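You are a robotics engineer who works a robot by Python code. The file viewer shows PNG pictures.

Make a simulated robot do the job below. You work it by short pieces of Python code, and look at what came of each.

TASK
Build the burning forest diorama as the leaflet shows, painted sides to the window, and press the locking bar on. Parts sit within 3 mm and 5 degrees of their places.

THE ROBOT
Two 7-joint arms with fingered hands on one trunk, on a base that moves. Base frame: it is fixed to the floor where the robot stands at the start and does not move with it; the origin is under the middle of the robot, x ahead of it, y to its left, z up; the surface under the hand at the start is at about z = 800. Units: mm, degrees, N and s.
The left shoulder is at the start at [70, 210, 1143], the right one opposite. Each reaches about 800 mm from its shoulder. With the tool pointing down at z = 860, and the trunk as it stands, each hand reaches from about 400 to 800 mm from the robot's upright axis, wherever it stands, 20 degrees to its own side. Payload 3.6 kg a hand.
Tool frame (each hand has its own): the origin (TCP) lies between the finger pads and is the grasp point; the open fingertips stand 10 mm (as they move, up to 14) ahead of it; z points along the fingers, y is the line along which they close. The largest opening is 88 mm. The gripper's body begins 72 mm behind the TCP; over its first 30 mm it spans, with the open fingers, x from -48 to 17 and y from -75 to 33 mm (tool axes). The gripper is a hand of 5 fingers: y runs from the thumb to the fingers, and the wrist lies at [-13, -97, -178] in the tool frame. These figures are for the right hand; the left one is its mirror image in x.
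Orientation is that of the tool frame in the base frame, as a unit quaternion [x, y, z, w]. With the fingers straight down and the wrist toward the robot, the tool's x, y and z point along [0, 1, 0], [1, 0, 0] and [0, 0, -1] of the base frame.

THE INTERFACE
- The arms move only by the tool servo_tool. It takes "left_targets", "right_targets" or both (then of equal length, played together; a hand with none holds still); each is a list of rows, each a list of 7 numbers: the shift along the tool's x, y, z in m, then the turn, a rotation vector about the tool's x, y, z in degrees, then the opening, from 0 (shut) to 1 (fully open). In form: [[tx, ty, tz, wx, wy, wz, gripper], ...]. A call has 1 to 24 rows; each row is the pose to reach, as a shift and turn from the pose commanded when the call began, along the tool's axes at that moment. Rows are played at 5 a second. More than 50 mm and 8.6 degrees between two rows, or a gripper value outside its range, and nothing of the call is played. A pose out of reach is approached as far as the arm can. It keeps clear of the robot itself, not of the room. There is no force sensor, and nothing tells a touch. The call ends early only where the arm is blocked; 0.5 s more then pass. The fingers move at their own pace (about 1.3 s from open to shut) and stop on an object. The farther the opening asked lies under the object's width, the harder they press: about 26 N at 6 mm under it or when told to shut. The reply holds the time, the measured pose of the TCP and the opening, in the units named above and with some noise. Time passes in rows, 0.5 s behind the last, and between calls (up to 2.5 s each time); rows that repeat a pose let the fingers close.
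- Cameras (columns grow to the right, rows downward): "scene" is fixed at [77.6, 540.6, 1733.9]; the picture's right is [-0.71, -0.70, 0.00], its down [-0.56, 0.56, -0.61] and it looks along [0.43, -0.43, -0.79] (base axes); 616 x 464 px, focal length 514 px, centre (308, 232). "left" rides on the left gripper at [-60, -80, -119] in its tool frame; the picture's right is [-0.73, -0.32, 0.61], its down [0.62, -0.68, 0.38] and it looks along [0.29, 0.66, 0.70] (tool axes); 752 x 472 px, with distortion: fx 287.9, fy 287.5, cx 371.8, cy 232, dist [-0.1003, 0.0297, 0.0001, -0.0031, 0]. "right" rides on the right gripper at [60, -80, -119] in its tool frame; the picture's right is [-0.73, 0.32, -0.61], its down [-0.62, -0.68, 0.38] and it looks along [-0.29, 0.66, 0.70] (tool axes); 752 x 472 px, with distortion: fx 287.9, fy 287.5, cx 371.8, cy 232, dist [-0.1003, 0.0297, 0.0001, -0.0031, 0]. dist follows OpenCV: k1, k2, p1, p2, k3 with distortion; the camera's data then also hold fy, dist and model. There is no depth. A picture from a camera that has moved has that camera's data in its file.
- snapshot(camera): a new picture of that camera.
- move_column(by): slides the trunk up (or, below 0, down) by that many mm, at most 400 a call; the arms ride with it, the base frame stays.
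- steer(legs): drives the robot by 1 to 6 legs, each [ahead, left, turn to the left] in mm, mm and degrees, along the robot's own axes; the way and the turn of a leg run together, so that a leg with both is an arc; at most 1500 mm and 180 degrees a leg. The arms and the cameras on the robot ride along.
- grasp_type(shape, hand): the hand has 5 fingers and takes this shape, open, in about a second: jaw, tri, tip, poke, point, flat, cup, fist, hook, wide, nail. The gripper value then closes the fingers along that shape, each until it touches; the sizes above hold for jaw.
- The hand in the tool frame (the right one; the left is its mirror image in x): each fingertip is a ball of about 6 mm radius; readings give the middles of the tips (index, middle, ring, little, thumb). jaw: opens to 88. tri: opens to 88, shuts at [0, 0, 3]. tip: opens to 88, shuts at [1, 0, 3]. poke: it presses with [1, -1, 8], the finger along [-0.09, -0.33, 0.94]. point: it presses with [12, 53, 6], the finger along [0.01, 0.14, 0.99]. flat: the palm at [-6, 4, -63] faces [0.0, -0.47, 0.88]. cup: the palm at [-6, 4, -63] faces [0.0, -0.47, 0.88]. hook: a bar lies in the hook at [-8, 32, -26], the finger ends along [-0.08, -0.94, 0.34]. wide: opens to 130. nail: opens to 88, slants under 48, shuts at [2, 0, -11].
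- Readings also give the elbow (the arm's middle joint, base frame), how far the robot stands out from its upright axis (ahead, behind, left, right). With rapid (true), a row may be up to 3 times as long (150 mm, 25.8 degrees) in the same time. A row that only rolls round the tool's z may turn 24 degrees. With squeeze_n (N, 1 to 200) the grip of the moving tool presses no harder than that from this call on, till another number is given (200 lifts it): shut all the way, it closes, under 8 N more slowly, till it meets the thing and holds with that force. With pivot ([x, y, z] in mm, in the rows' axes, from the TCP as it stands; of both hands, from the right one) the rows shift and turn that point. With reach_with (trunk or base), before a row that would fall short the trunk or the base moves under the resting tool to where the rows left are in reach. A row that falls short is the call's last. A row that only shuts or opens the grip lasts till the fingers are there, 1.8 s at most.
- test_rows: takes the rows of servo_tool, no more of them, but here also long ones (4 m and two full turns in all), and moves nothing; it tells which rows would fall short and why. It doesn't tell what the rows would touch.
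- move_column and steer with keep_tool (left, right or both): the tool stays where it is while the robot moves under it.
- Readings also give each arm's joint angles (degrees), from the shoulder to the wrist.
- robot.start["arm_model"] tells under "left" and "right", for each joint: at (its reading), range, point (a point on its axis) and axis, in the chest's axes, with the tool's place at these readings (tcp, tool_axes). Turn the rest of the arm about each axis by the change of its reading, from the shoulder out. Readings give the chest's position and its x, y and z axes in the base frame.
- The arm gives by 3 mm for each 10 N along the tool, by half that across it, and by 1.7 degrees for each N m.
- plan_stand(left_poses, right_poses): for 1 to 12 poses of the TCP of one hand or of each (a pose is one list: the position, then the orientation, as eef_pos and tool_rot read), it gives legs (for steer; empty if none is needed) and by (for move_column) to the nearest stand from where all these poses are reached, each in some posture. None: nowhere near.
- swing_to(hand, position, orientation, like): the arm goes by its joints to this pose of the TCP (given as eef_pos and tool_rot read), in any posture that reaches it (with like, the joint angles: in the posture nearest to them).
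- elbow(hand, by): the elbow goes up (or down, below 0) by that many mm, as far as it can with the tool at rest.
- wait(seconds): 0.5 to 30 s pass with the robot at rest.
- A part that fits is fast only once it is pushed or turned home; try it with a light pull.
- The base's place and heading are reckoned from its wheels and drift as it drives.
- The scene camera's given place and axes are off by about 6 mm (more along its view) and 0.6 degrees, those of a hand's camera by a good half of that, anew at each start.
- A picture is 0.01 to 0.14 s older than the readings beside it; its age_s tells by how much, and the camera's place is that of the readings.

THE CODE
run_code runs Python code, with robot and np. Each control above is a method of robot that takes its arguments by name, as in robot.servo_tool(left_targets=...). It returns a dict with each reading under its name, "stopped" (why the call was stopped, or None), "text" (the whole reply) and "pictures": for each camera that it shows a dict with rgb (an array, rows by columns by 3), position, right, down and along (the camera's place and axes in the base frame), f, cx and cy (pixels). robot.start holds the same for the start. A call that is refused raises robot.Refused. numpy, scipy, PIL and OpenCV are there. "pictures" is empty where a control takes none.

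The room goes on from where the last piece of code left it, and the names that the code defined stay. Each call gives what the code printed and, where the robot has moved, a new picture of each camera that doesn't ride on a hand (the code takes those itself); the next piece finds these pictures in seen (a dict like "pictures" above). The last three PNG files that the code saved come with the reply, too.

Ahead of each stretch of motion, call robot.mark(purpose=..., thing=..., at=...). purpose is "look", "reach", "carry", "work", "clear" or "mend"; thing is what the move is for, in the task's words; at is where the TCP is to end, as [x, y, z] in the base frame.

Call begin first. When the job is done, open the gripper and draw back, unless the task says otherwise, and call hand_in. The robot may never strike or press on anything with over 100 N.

Request:
begin()

```text
The code runs in /workdir/runs/start0.
t: 0.0
left_eef_pos: [429.0, 405.4, 1073.8]
left_tool_rot: [0.708, 0.706, -0.001, -0.001]
left_opening: 87.7
left_shape: jaw
left_fingertips: [[-4.5, 49.3, 2.1], [9.2, 49.4, 2.9], [22.7, 50.0, -0.5], [35.7, 49.1, -15.7], [-0.6, -50.8, 0.5]]
left_joint angles: [-25.6, 84.8, 51.1, 120.1, 82.0, -81.1, 26.3]
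left_elbow: [84.4, 521.5, 1130.1]
right_eef_pos: [568.5, 18.1, 1071.8]
right_tool_rot: [0.706, 0.708, -0.001, -0.001]
right_opening: 87.8
right_shape: jaw
right_fingertips: [[4.9, 49.4, 2.7], [-8.2, 49.6, 2.4], [-23.0, 50.0, 0.5], [-35.6, 47.8, -17.2], [-0.1, -49.7, 1.4]]
right_joint angles: [108.5, 15.9, -94.1, 89.6, -108.0, 80.9, -104.2]
right_elbow: [356.0, -263.5, 1237.1]
trunk travel left (down, up): [-678.0, 262.0]
robot x, y, heading: [1.0, -0.9, 0.0]
stands out: [632.0, 267.0, 584.0, 325.0]
chest position: [2.7, 1.8, 1142.2]
chest axes: [[1.0, 0.0, -0.0025], [0.0, 1.0, -0.0015], [0.0025, 0.0015, 1.0]]
at 0 s; pictures: scene
```

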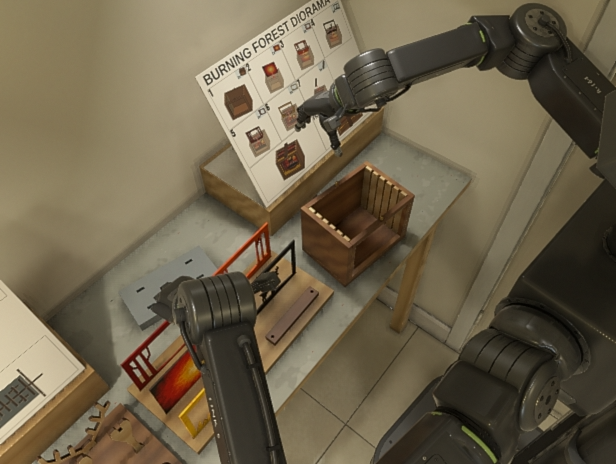

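```python
import numpy as np, cv2
from PIL import Image
print(robot.start.keys())
for k,v in robot.start.items():
    if k not in('pictures','text'): print(k,v)
P={}
for c in ['scene','left','right']:
    r=robot.snapshot(camera=c)
    p=r['pictures'][c]; P[c]=p
    print(c,{k:v for k,v in p.items() if k!='rgb'})
    im=Image.fromarray(p['rgb']); im=im.resize((im.width*2,im.height*2),Image.LANCZOS); im.save(f'{c}.png')
```

```text
dict_keys(['stopped', 'text', 't', 'left_eef_pos', 'left_tool_rot', 'left_opening', 'left_shape', 'left_fingertips', 'left_joint angles', 'left_elbow', 'right_eef_pos', 'right_tool_rot', 'right_opening', 'right_shape', 'right_fingertips', 'right_joint angles', 'right_elbow', 'trunk travel left (down, up)', 'robot x, y, heading', 'stands out', 'chest position', 'chest axes', 'pictures', 'arm_model'])
stopped None
t 0.0
left_eef_pos [429.0, 405.4, 1073.8]
left_tool_rot [0.708, 0.706, -0.001, -0.001]
left_opening 87.7
left_shape jaw
left_fingertips [[-4.5, 49.3, 2.1], [9.2, 49.4, 2.9], [22.7, 50.0, -0.5], [35.7, 49.1, -15.7], [-0.6, -50.8, 0.5]]
left_joint angles [-25.6, 84.8, 51.1, 120.1, 82.0, -81.1, 26.3]
left_elbow [84.4, 521.5, 1130.1]
right_eef_pos [568.5, 18.1, 1071.8]
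right_tool_rot [0.706, 0.708, -0.001, -0.001]
right_opening 87.8
right_shape jaw
right_fingertips [[4.9, 49.4, 2.7], [-8.2, 49.6, 2.4], [-23.0, 50.0, 0.5], [-35.6, 47.8, -17.2], [-0.1, -49.7, 1.4]]
right_joint angles [108.5, 15.9, -94.1, 89.6, -108.0, 80.9, -104.2]
right_elbow [356.0, -263.5, 1237.1]
trunk travel left (down, up) [-678.0, 262.0]
robot x, y, heading [1.0, -0.9, 0.0]
stands out [632.0, 267.0, 584.0, 325.0]
chest position [2.7, 1.8, 1142.2]
chest axes [[1.0, 0.0, -0.0025], [0.0, 1.0, -0.0015], [0.0025, 0.0015, 1.0]]
arm_model {'left': {'at': [-25.61, 84.76, 51.09, 120.13, 81.98, -81.13, 26.28], 'range': [[-66.0, 170.0], [-23.0, 147.0], [-147.0, 147.0], [2.0, 144.0], [-164.0, 164.0], [-81.0, 81.0], [-172.0, 172.0]], 'point': [[67.2, 140.6, 0.5], [67.2, 208.6, 0.6], [63.6, 300.2, -6.8], [81.4, 516.1, -11.7], [167.9, 501.3, 31.0], [326.0, 414.4, 112.6], [359.3, 414.4, 68.8]], 'axis': [[0.0, -1.0, -0.0015], [0.9028, 0.0007, -0.43], [0.0393, -0.996, 0.0809], [0.4336, -0.056, -0.8994], [-0.7983, 0.4391, -0.4122], [-0.3534, -0.8957, -0.2698], [-0.6049, -0.0013, 0.7963]], 'slides': [False, False, False, False, False, False, False], 'tcp': [423.6, 402.1, -64.9], 'tool_axes': [[0.0009, 1.0, 0.0023], [1.0, -0.001, 0.0039], [0.0039, 0.0023, -1.0]]}, 'right': {'at': [108.5, 15.9, -94.13, 89.6, -108.0, 80.91, -104.19], 'range': [[-66.0, 170.0], [-23.0, 147.0], [-147.0, 147.0], [2.0, 144.0], [-164.0, 164.0], [-81.0, 81.0], [-172.0, 172.0]], 'point': [[67.2, -144.1, 0.1], [67.2, -212.0, 0.0], [151.1, -237.3, 28.2], [355.0, -268.3, 94.8], [408.3, -187.3, 105.8], [465.4, 2.3, 110.3], [498.7, 2.4, 66.5]], 'axis': [[0.0, -1.0, -0.0015], [0.3196, 0.0014, -0.9476], [0.9113, -0.2745, 0.3069], [-0.3001, 0.0678, 0.9515], [0.2883, 0.9573, 0.0227], [-0.772, 0.2465, -0.5858], [0.6049,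 0.0018, -0.7963]], 'slides': [False, False, False, False, False, False, False], 'tcp': [563.0, 15.3, -67.1], 'tool_axes': [[0.0, 1.0, 0.0023], [1.0, 0.0, 0.0038], [0.0038, 0.0023, -1.0]]}}
scene {'position': array([  77.6,  540.6, 1733.9]), 'right': array([-0.7101, -0.7041,  0.    ]), 'down': array([-0.5579,  0.5626, -0.6101]), 'along': array([ 0.4295, -0.4332, -0.7923]), 'f': 514.2, 'cx': 308.0, 'cy': 232.0, 'age_s': 0.112}
left {'position': array([ 349.8,  345.7, 1192.6]), 'right': array([-0.3245, -0.725 , -0.6075]), 'down': array([-0.6807,  0.625 , -0.3823]), 'along': array([ 0.6568,  0.2895, -0.6962]), 'f': 287.9, 'cx': 371.8, 'cy': 232.0, 'fy': 287.5, 'dist': array([-1.003e-01,  2.970e-02,  1.000e-04, -3.100e-03,  0.000e+00]), 'model': 'radial', 'age_s': 0.036}
right {'position': array([ 487.8,   78.1, 1190.6]), 'right': array([ 0.3241, -0.7252,  0.6075]), 'down': array([-0.682 , -0.6241, -0.3813]), 'along': array([ 0.6557, -0.2907, -0.6968]), 'f': 287.9, 'cx': 371.8, 'cy': 232.0, 'fy': 287.5, 'dist': array([-1.003e-01,  2.970e-02,  1.000e-04, -3.100e-03,  0.000e+00]), 'model': 'radial', 'age_s': 0.046}
at 0 s; pictures: scene.png, left.png, right.png
```

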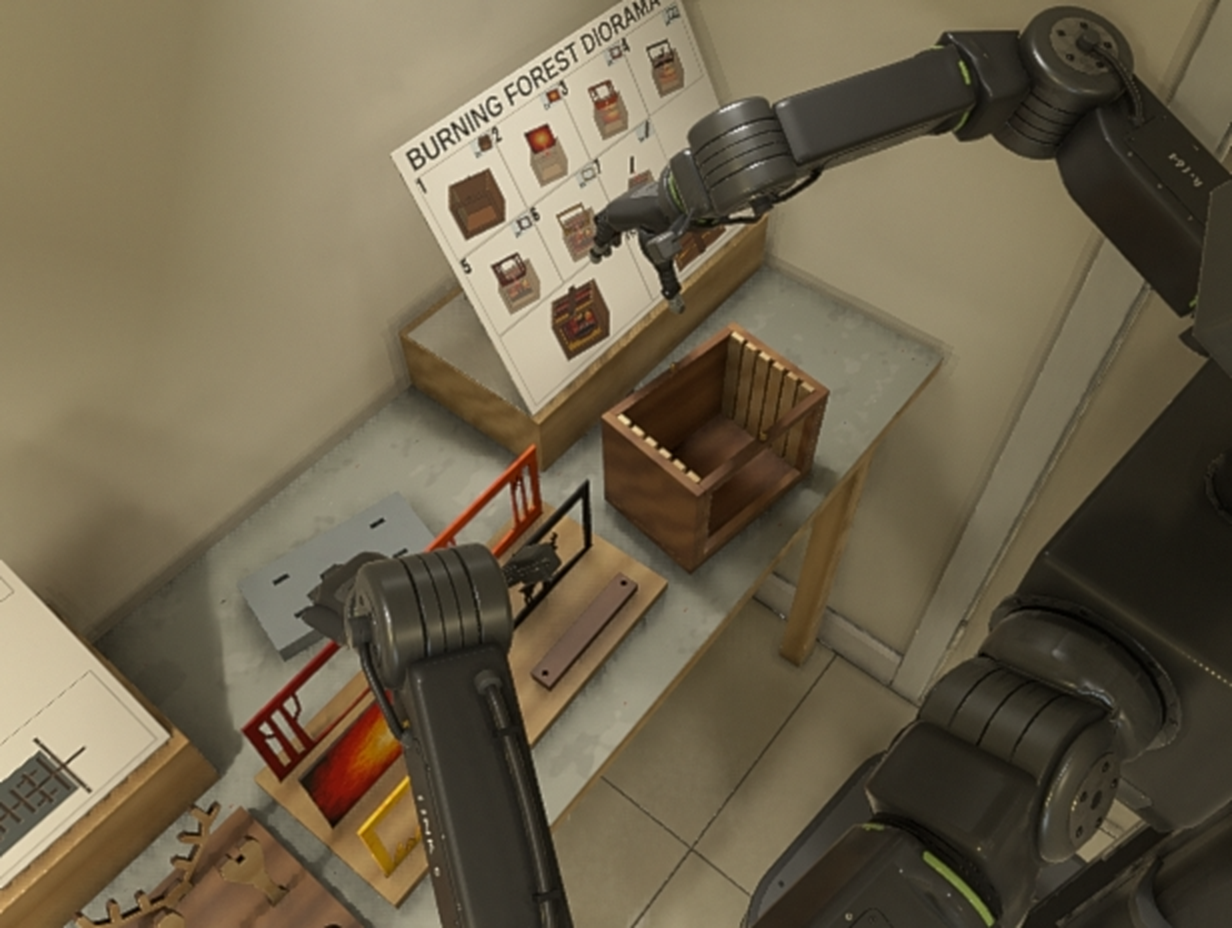

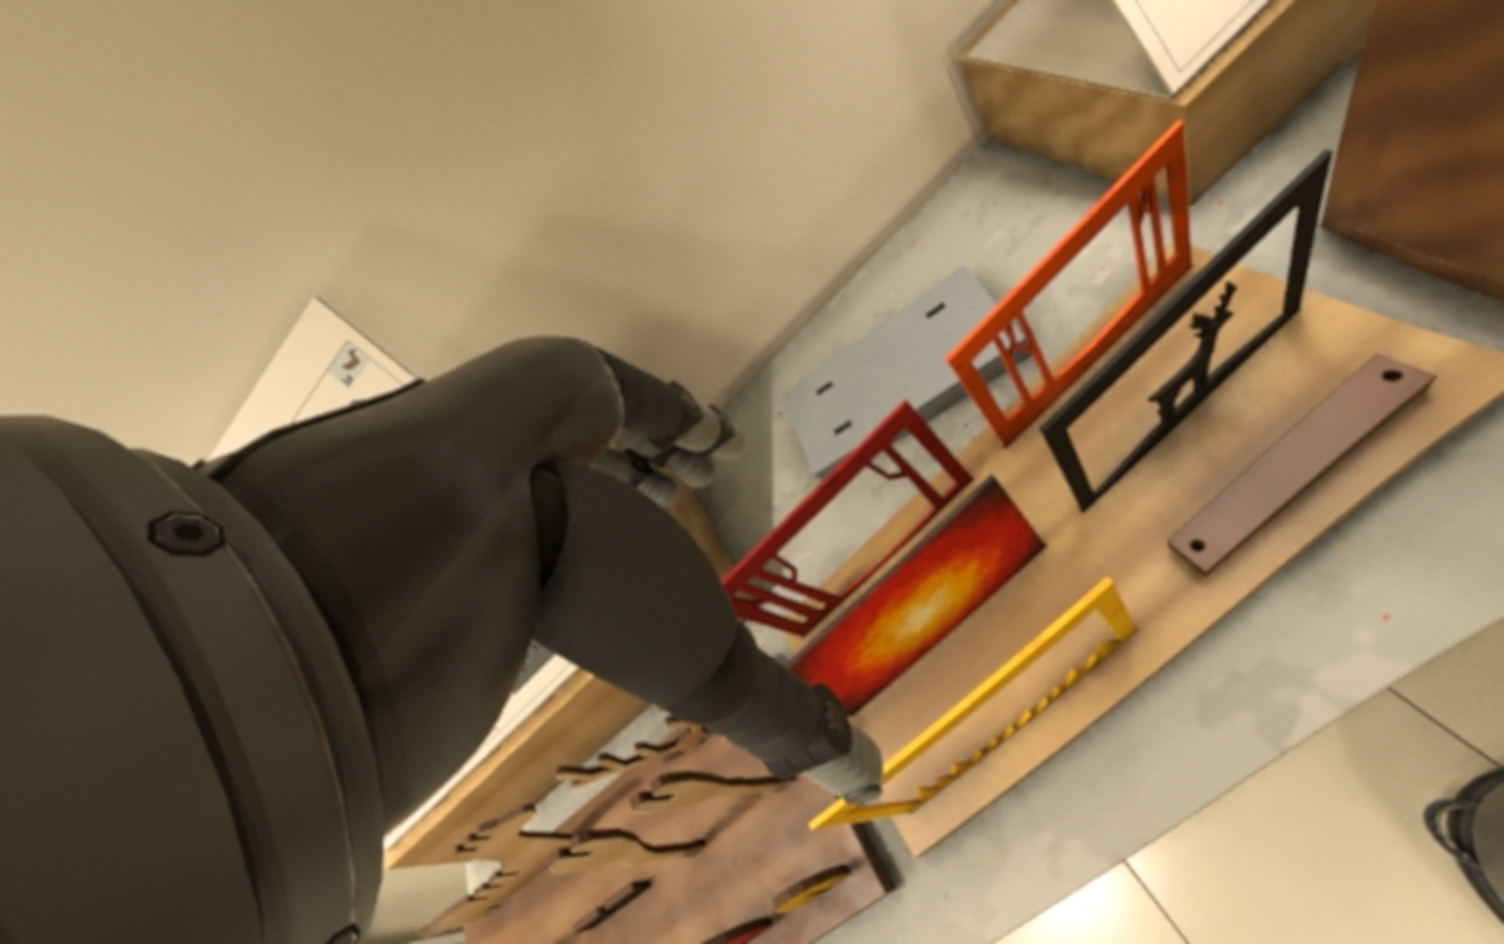

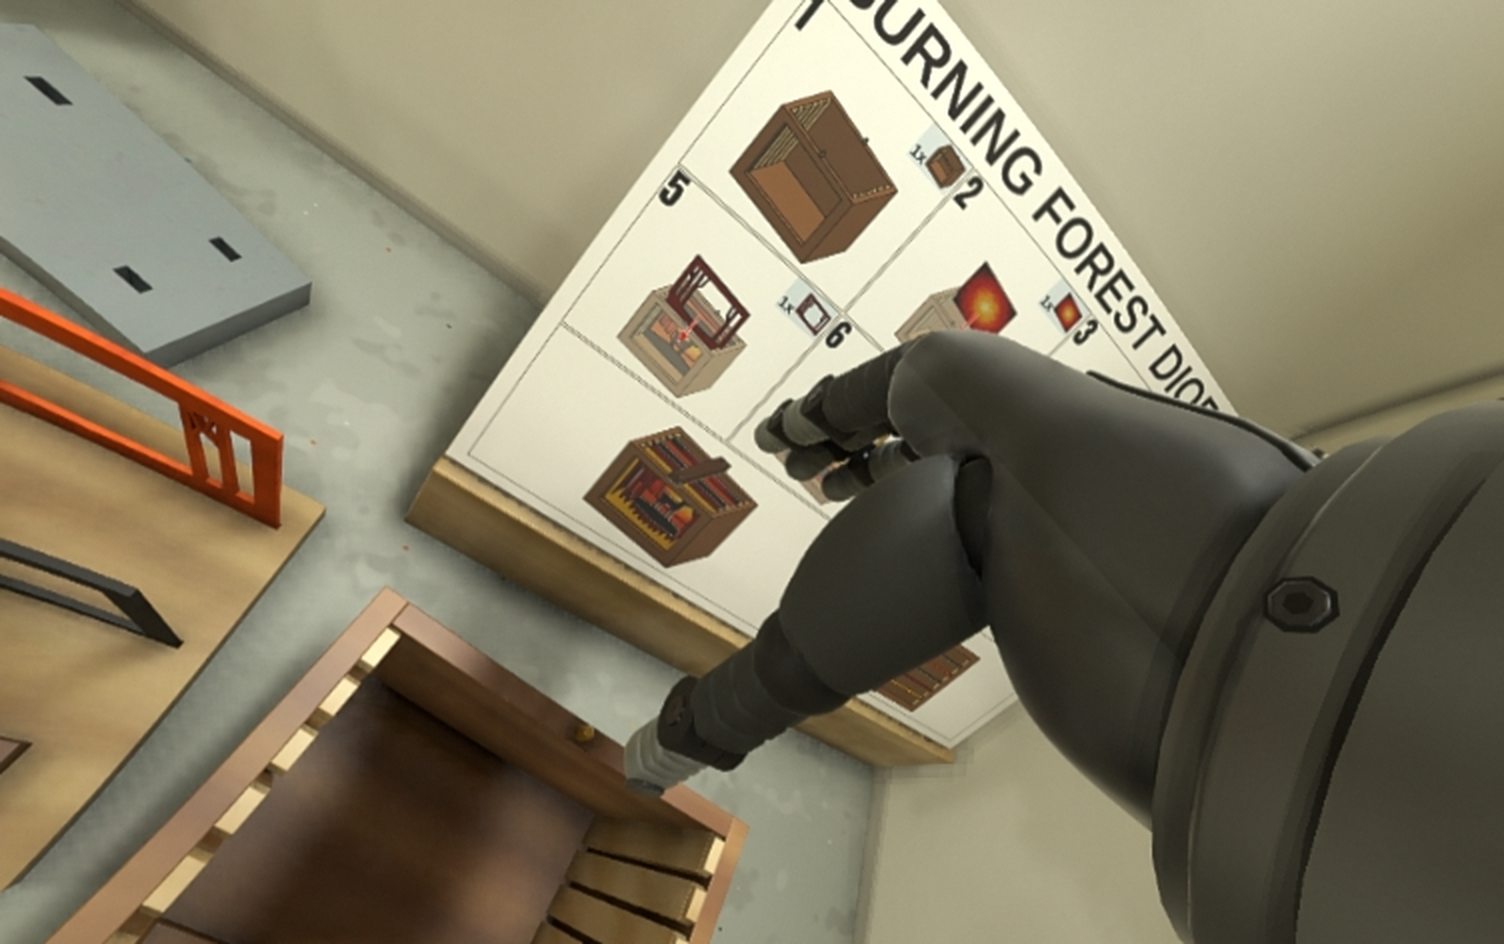

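```python
def avg(cam,n=8):
    acc=None
    for i in range(n):
        p=robot.snapshot(camera=cam)['pictures'][cam]
        acc=p['rgb'].astype(float) if acc is None else acc+p['rgb']
    p=dict(p); p['rgb']=(acc/n).round().astype(np.uint8); p['rgbf']=acc/n
    return p
def crop(p,x0,y0,x1,y1,s,name,rot=0,grid=None,gamma=1.0):
    a=p['rgb'][y0:y1,x0:x1]
    if gamma!=1.0: a=(255*(a/255.)**gamma).astype(np.uint8)
    im=cv2.resize(a,None,fx=s,fy=s,interpolation=cv2.INTER_CUBIC)
    if grid:
        for x in range((x0//grid+1)*grid,x1,grid):
            X=int((x-x0+0.5)*s); cv2.line(im,(X,0),(X,8),(0,255,255),1); cv2.putText(im,str(x),(X-10,20),0,0.4,(0,255,255),1)
        for y in range((y0//grid+1)*grid,y1,grid):
            Y=int((y-y0+0.5)*s); cv2.line(im,(0,Y),(8,Y),(0,255,255),1); cv2.putText(im,str(y),(10,Y+4),0,0.4,(0,255,255),1)
    im=Image.fromarray(im)
    if rot: im=im.rotate(rot,expand=True,resample=Image.BICUBIC)
    im.save(name)
P0={c:avg(c) for c in ['scene','left','right']}
crop(P0['scene'],185,0,395,215,6,'a.png',rot=-30)
crop(P0['right'],220,0,620,380,3,'b.png',rot=45)
crop(P0['scene'],290,150,425,295,8,'c.png',grid=10)
```

```text
at 0 s; pictures: a.png, b.png, c.png
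```

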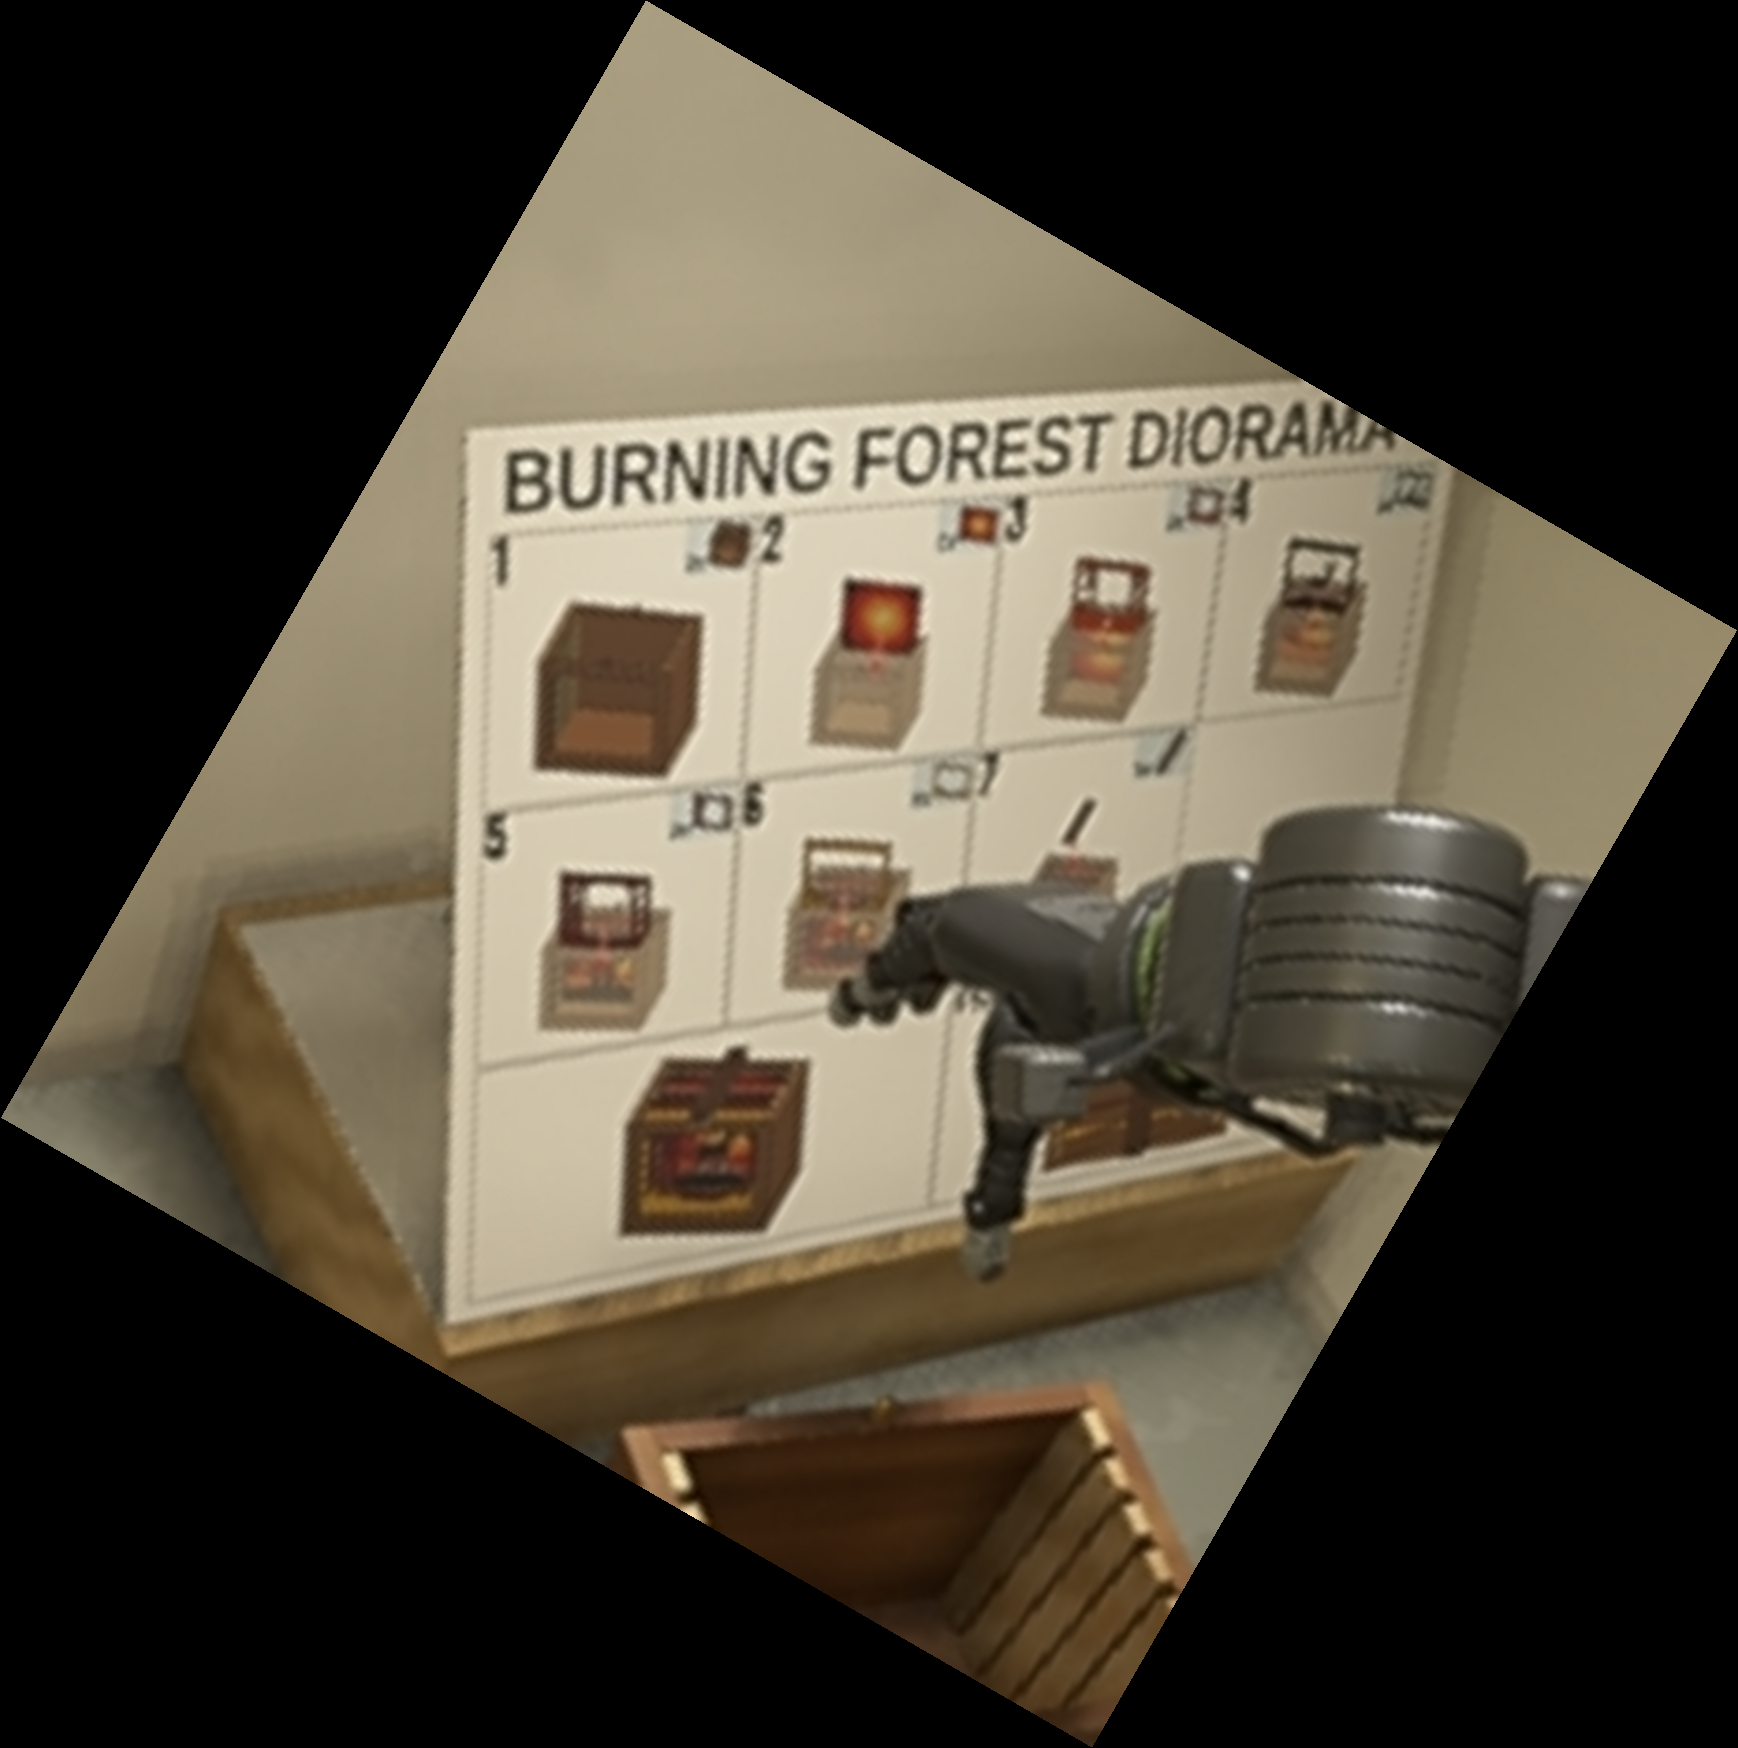

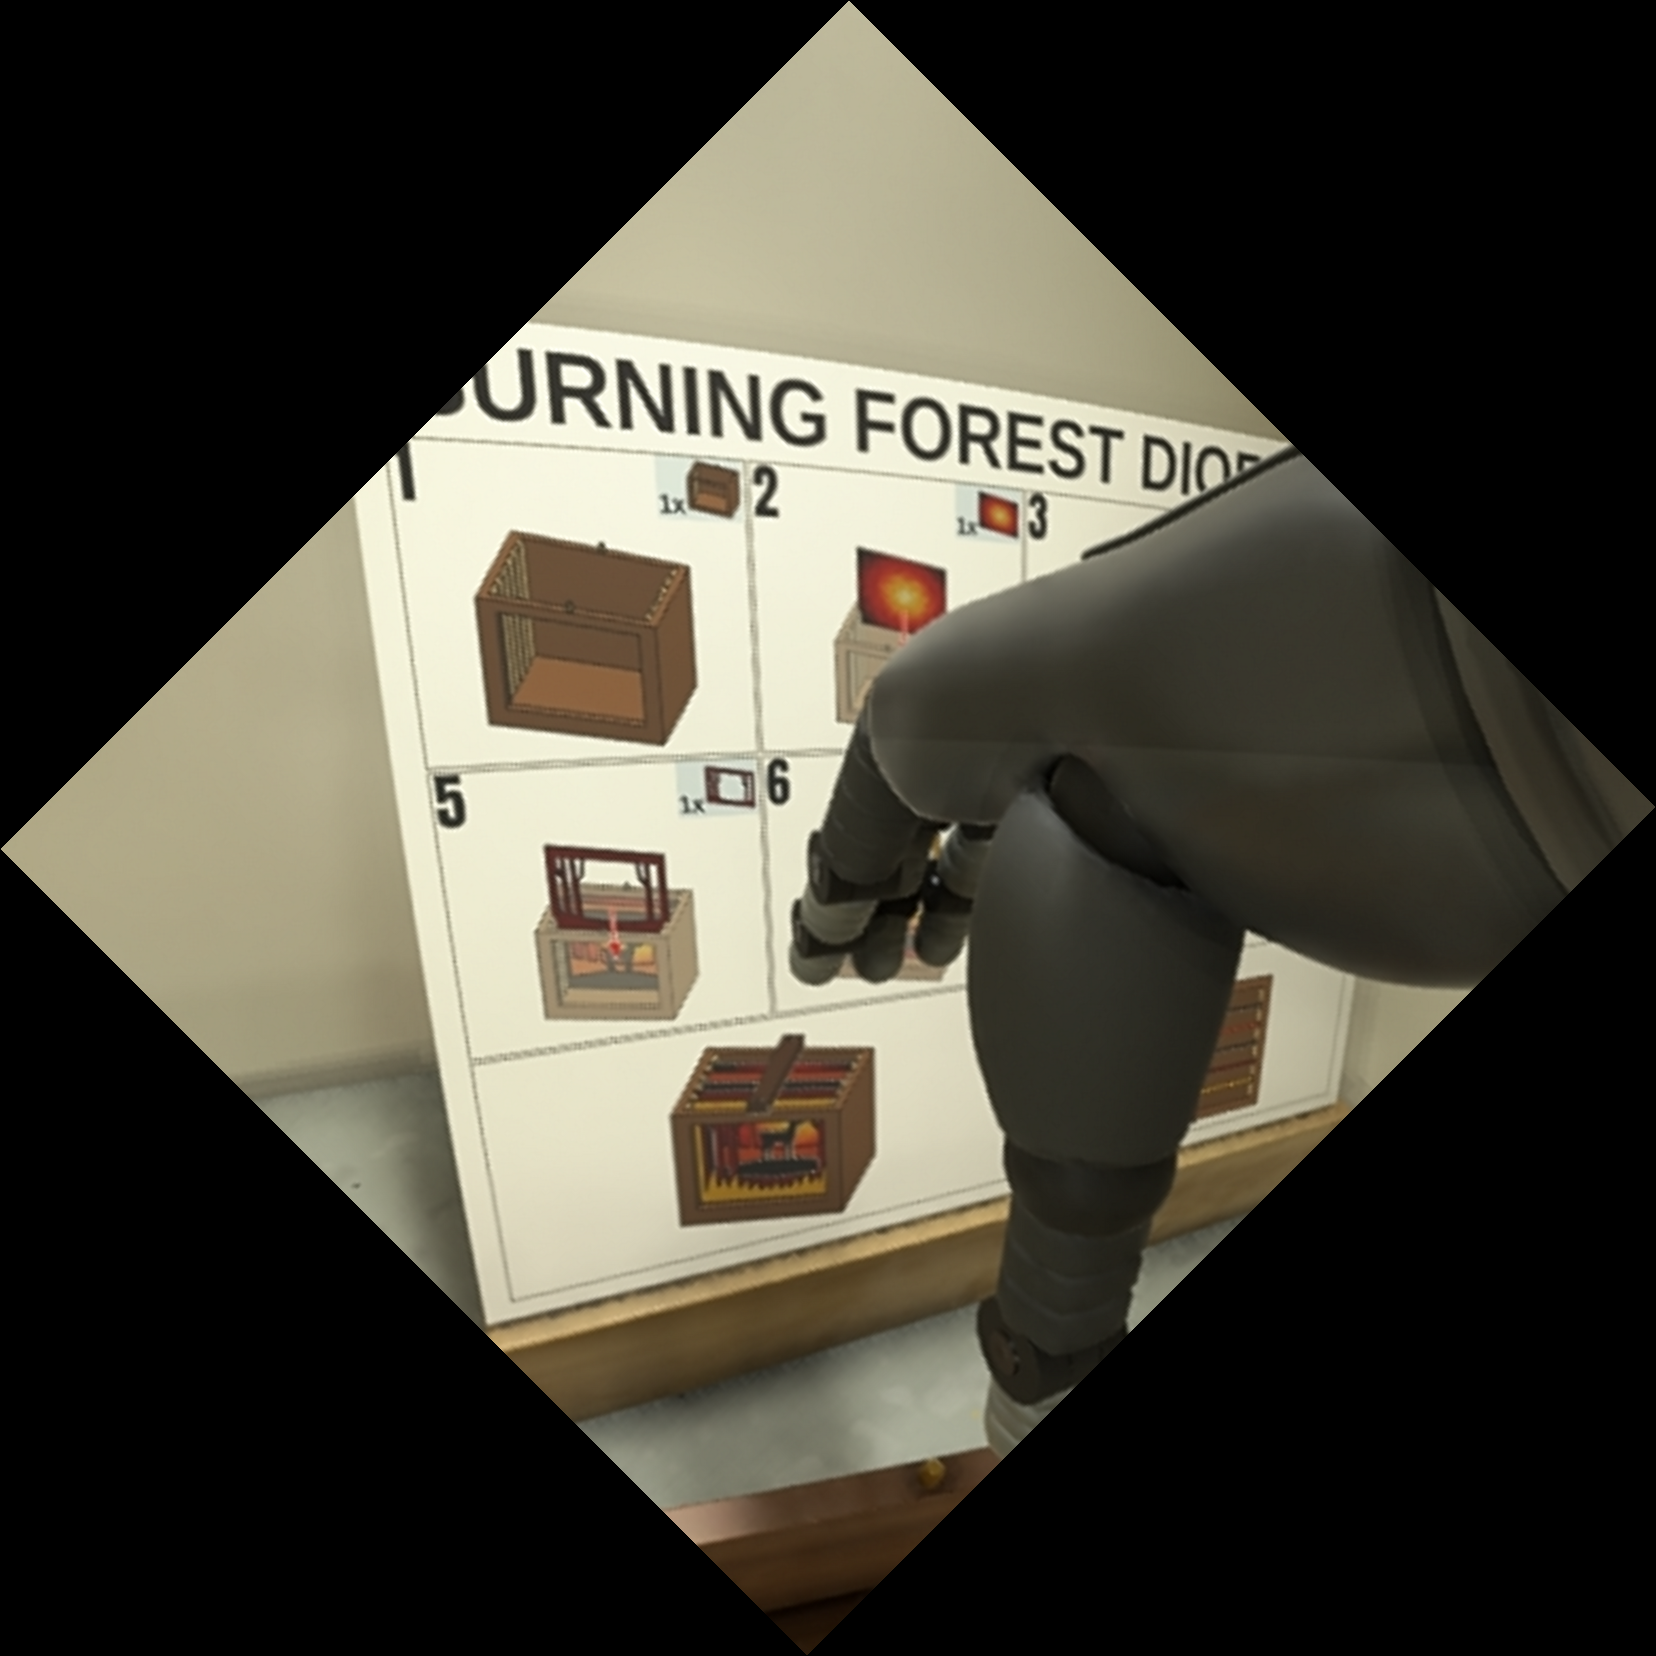

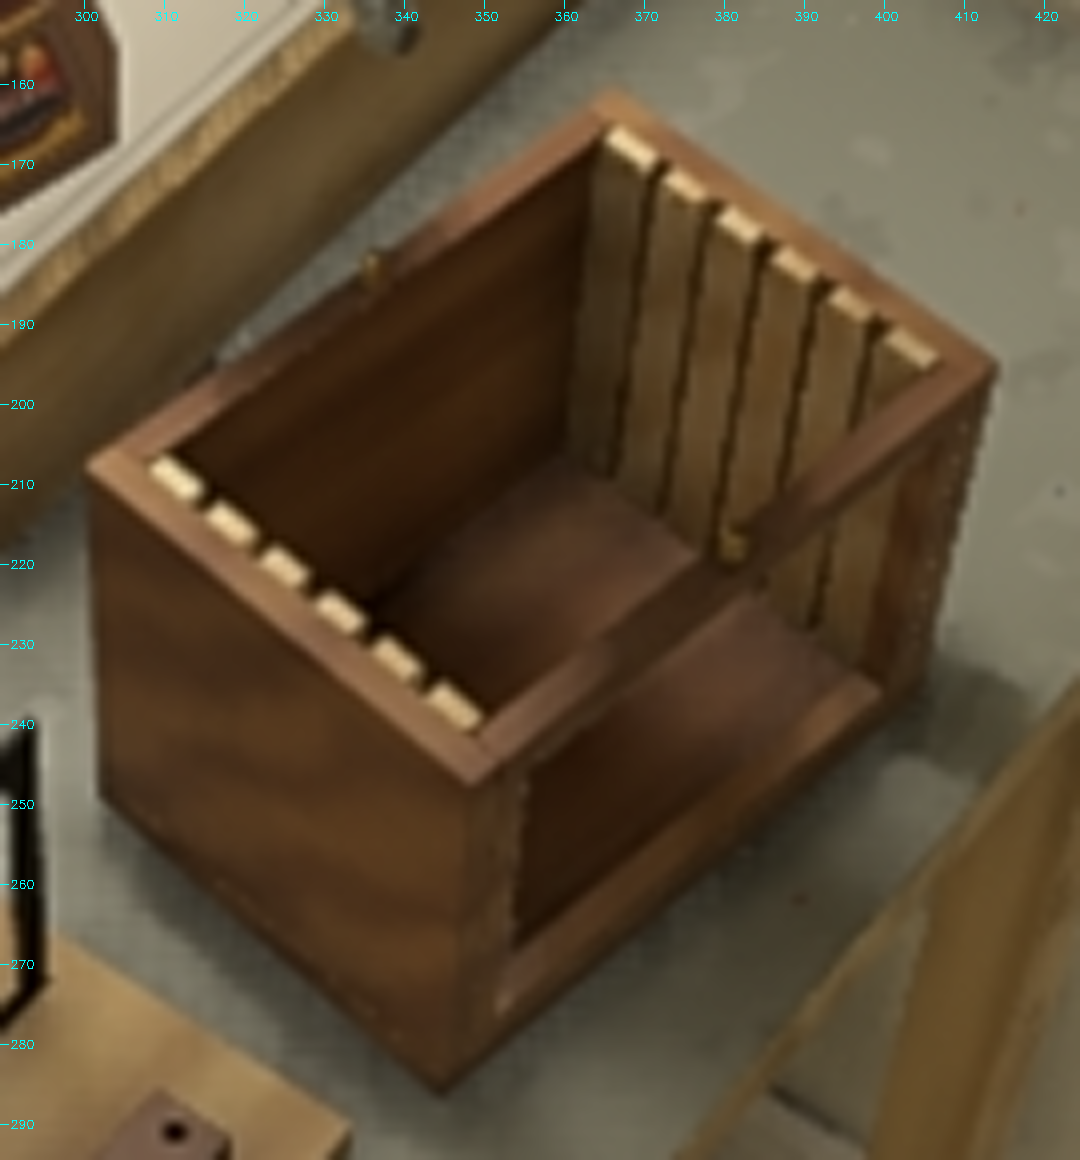

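```python
crop(P0['left'],450,40,752,310,5,'a.png',grid=10)
crop(P0['left'],340,180,600,440,5,'b.png',grid=10)
crop(P0['scene'],110,210,345,464,6,'c.png',grid=10)
```

```text
at 0 s; pictures: a.png, b.png, c.png
```

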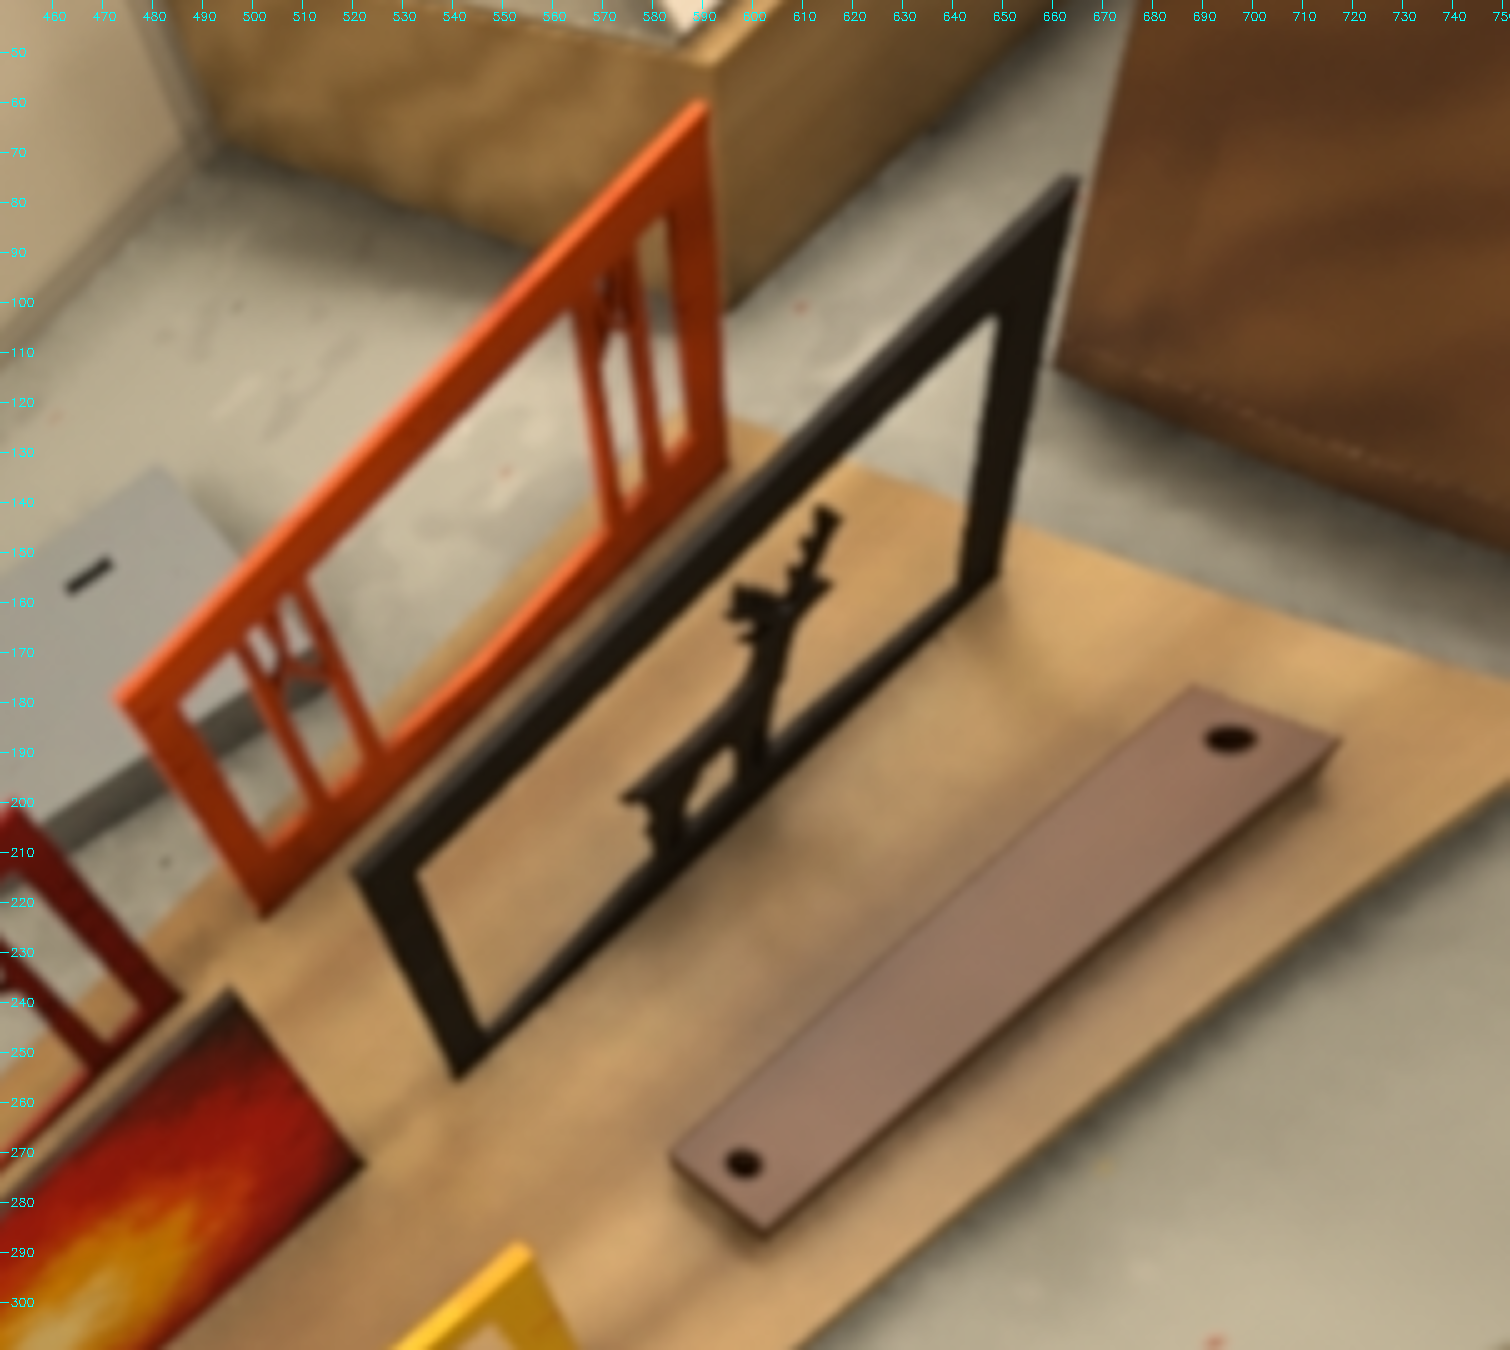

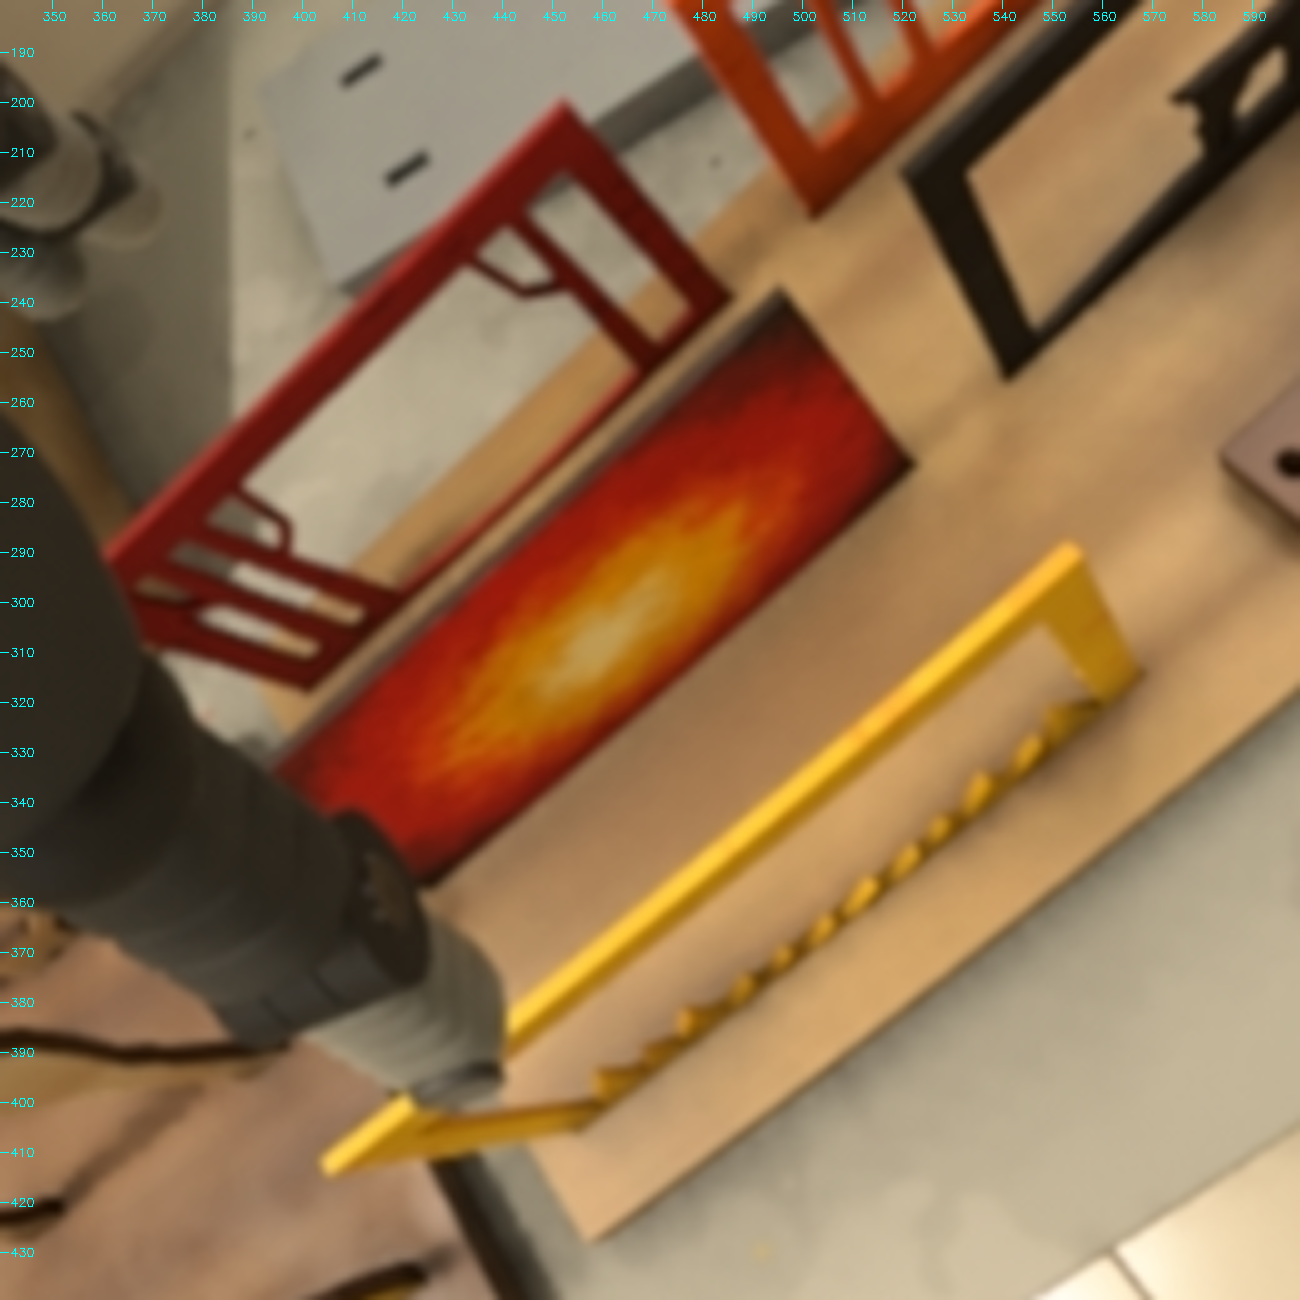

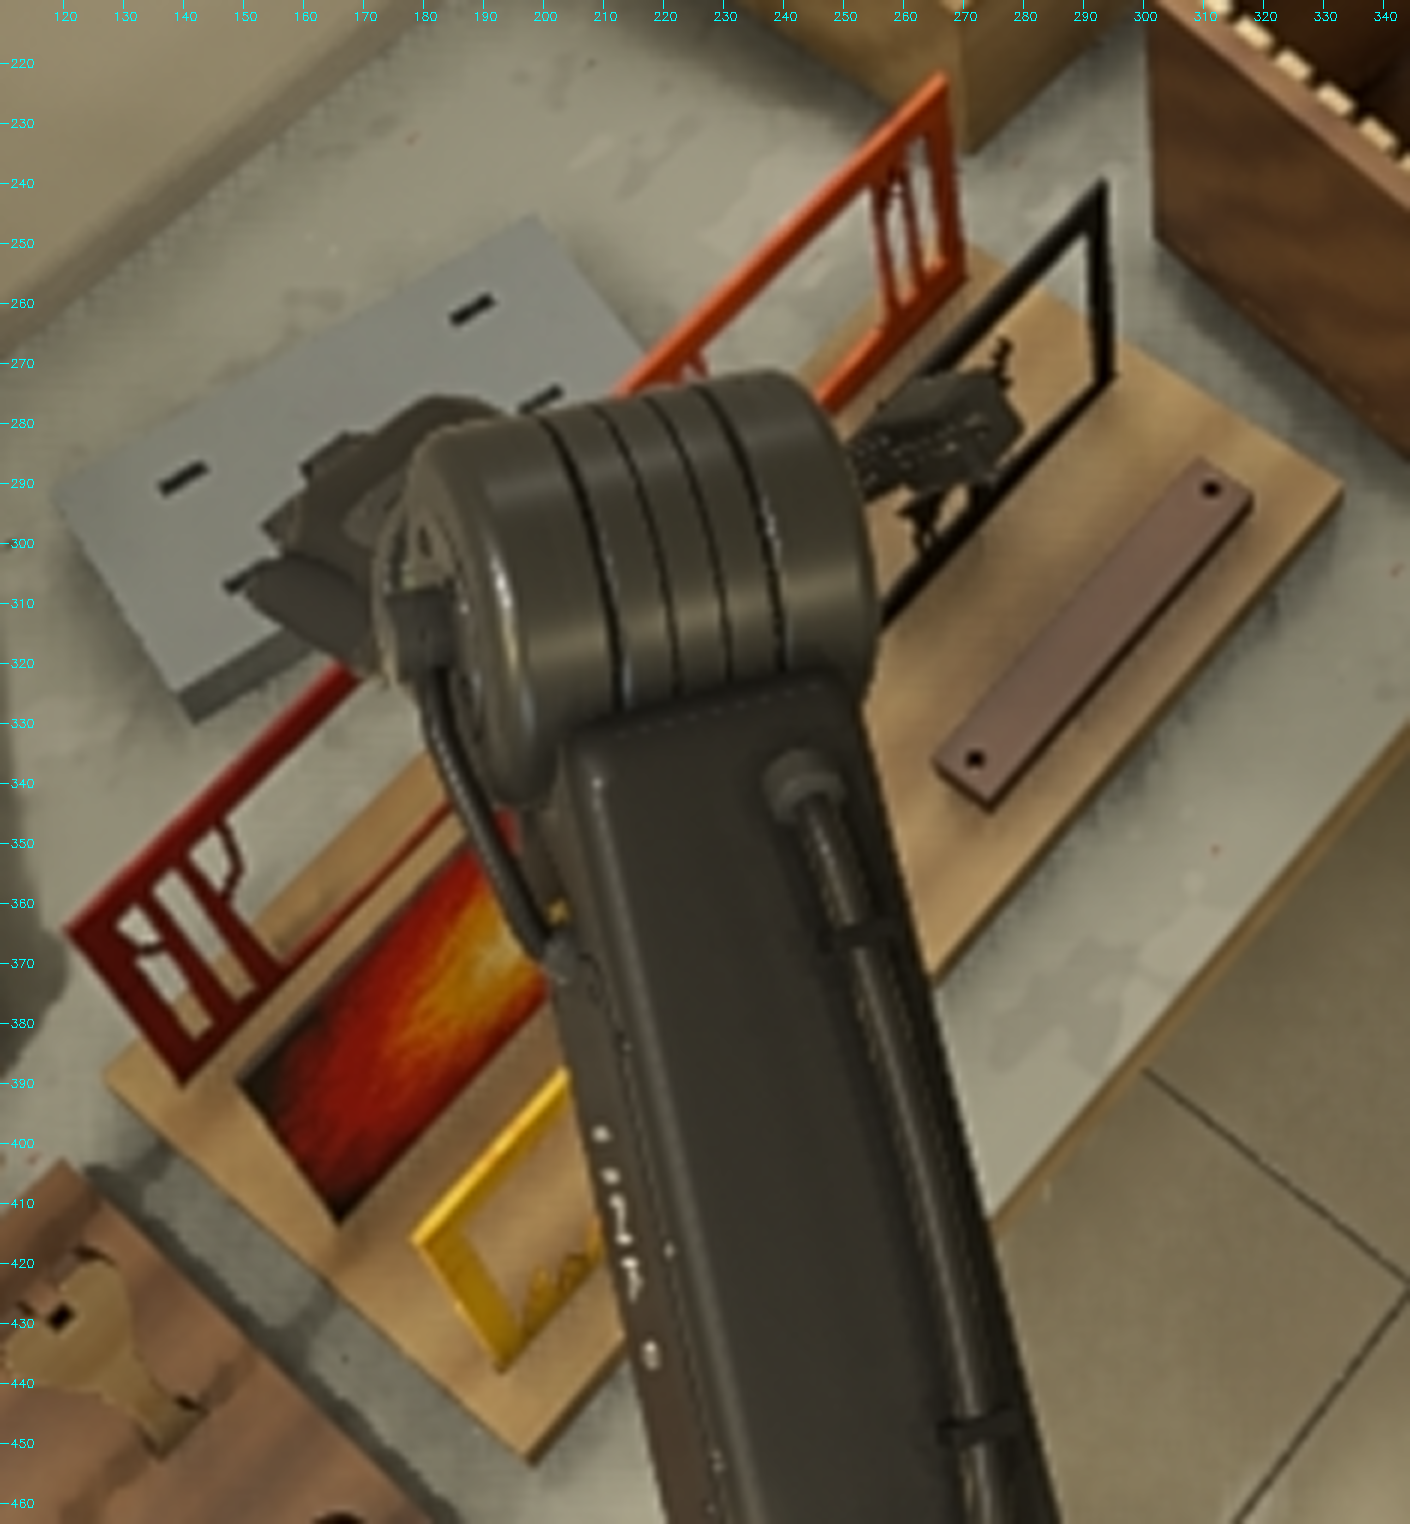

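```python
crop(P0['right'],0,280,200,472,7,'a.png',grid=10)
crop(P0['right'],180,280,400,472,7,'b.png',grid=10)
crop(P0['right'],0,130,180,340,6,'c.png',grid=10)
```

```text
at 0 s; pictures: a.png, b.png, c.png
```

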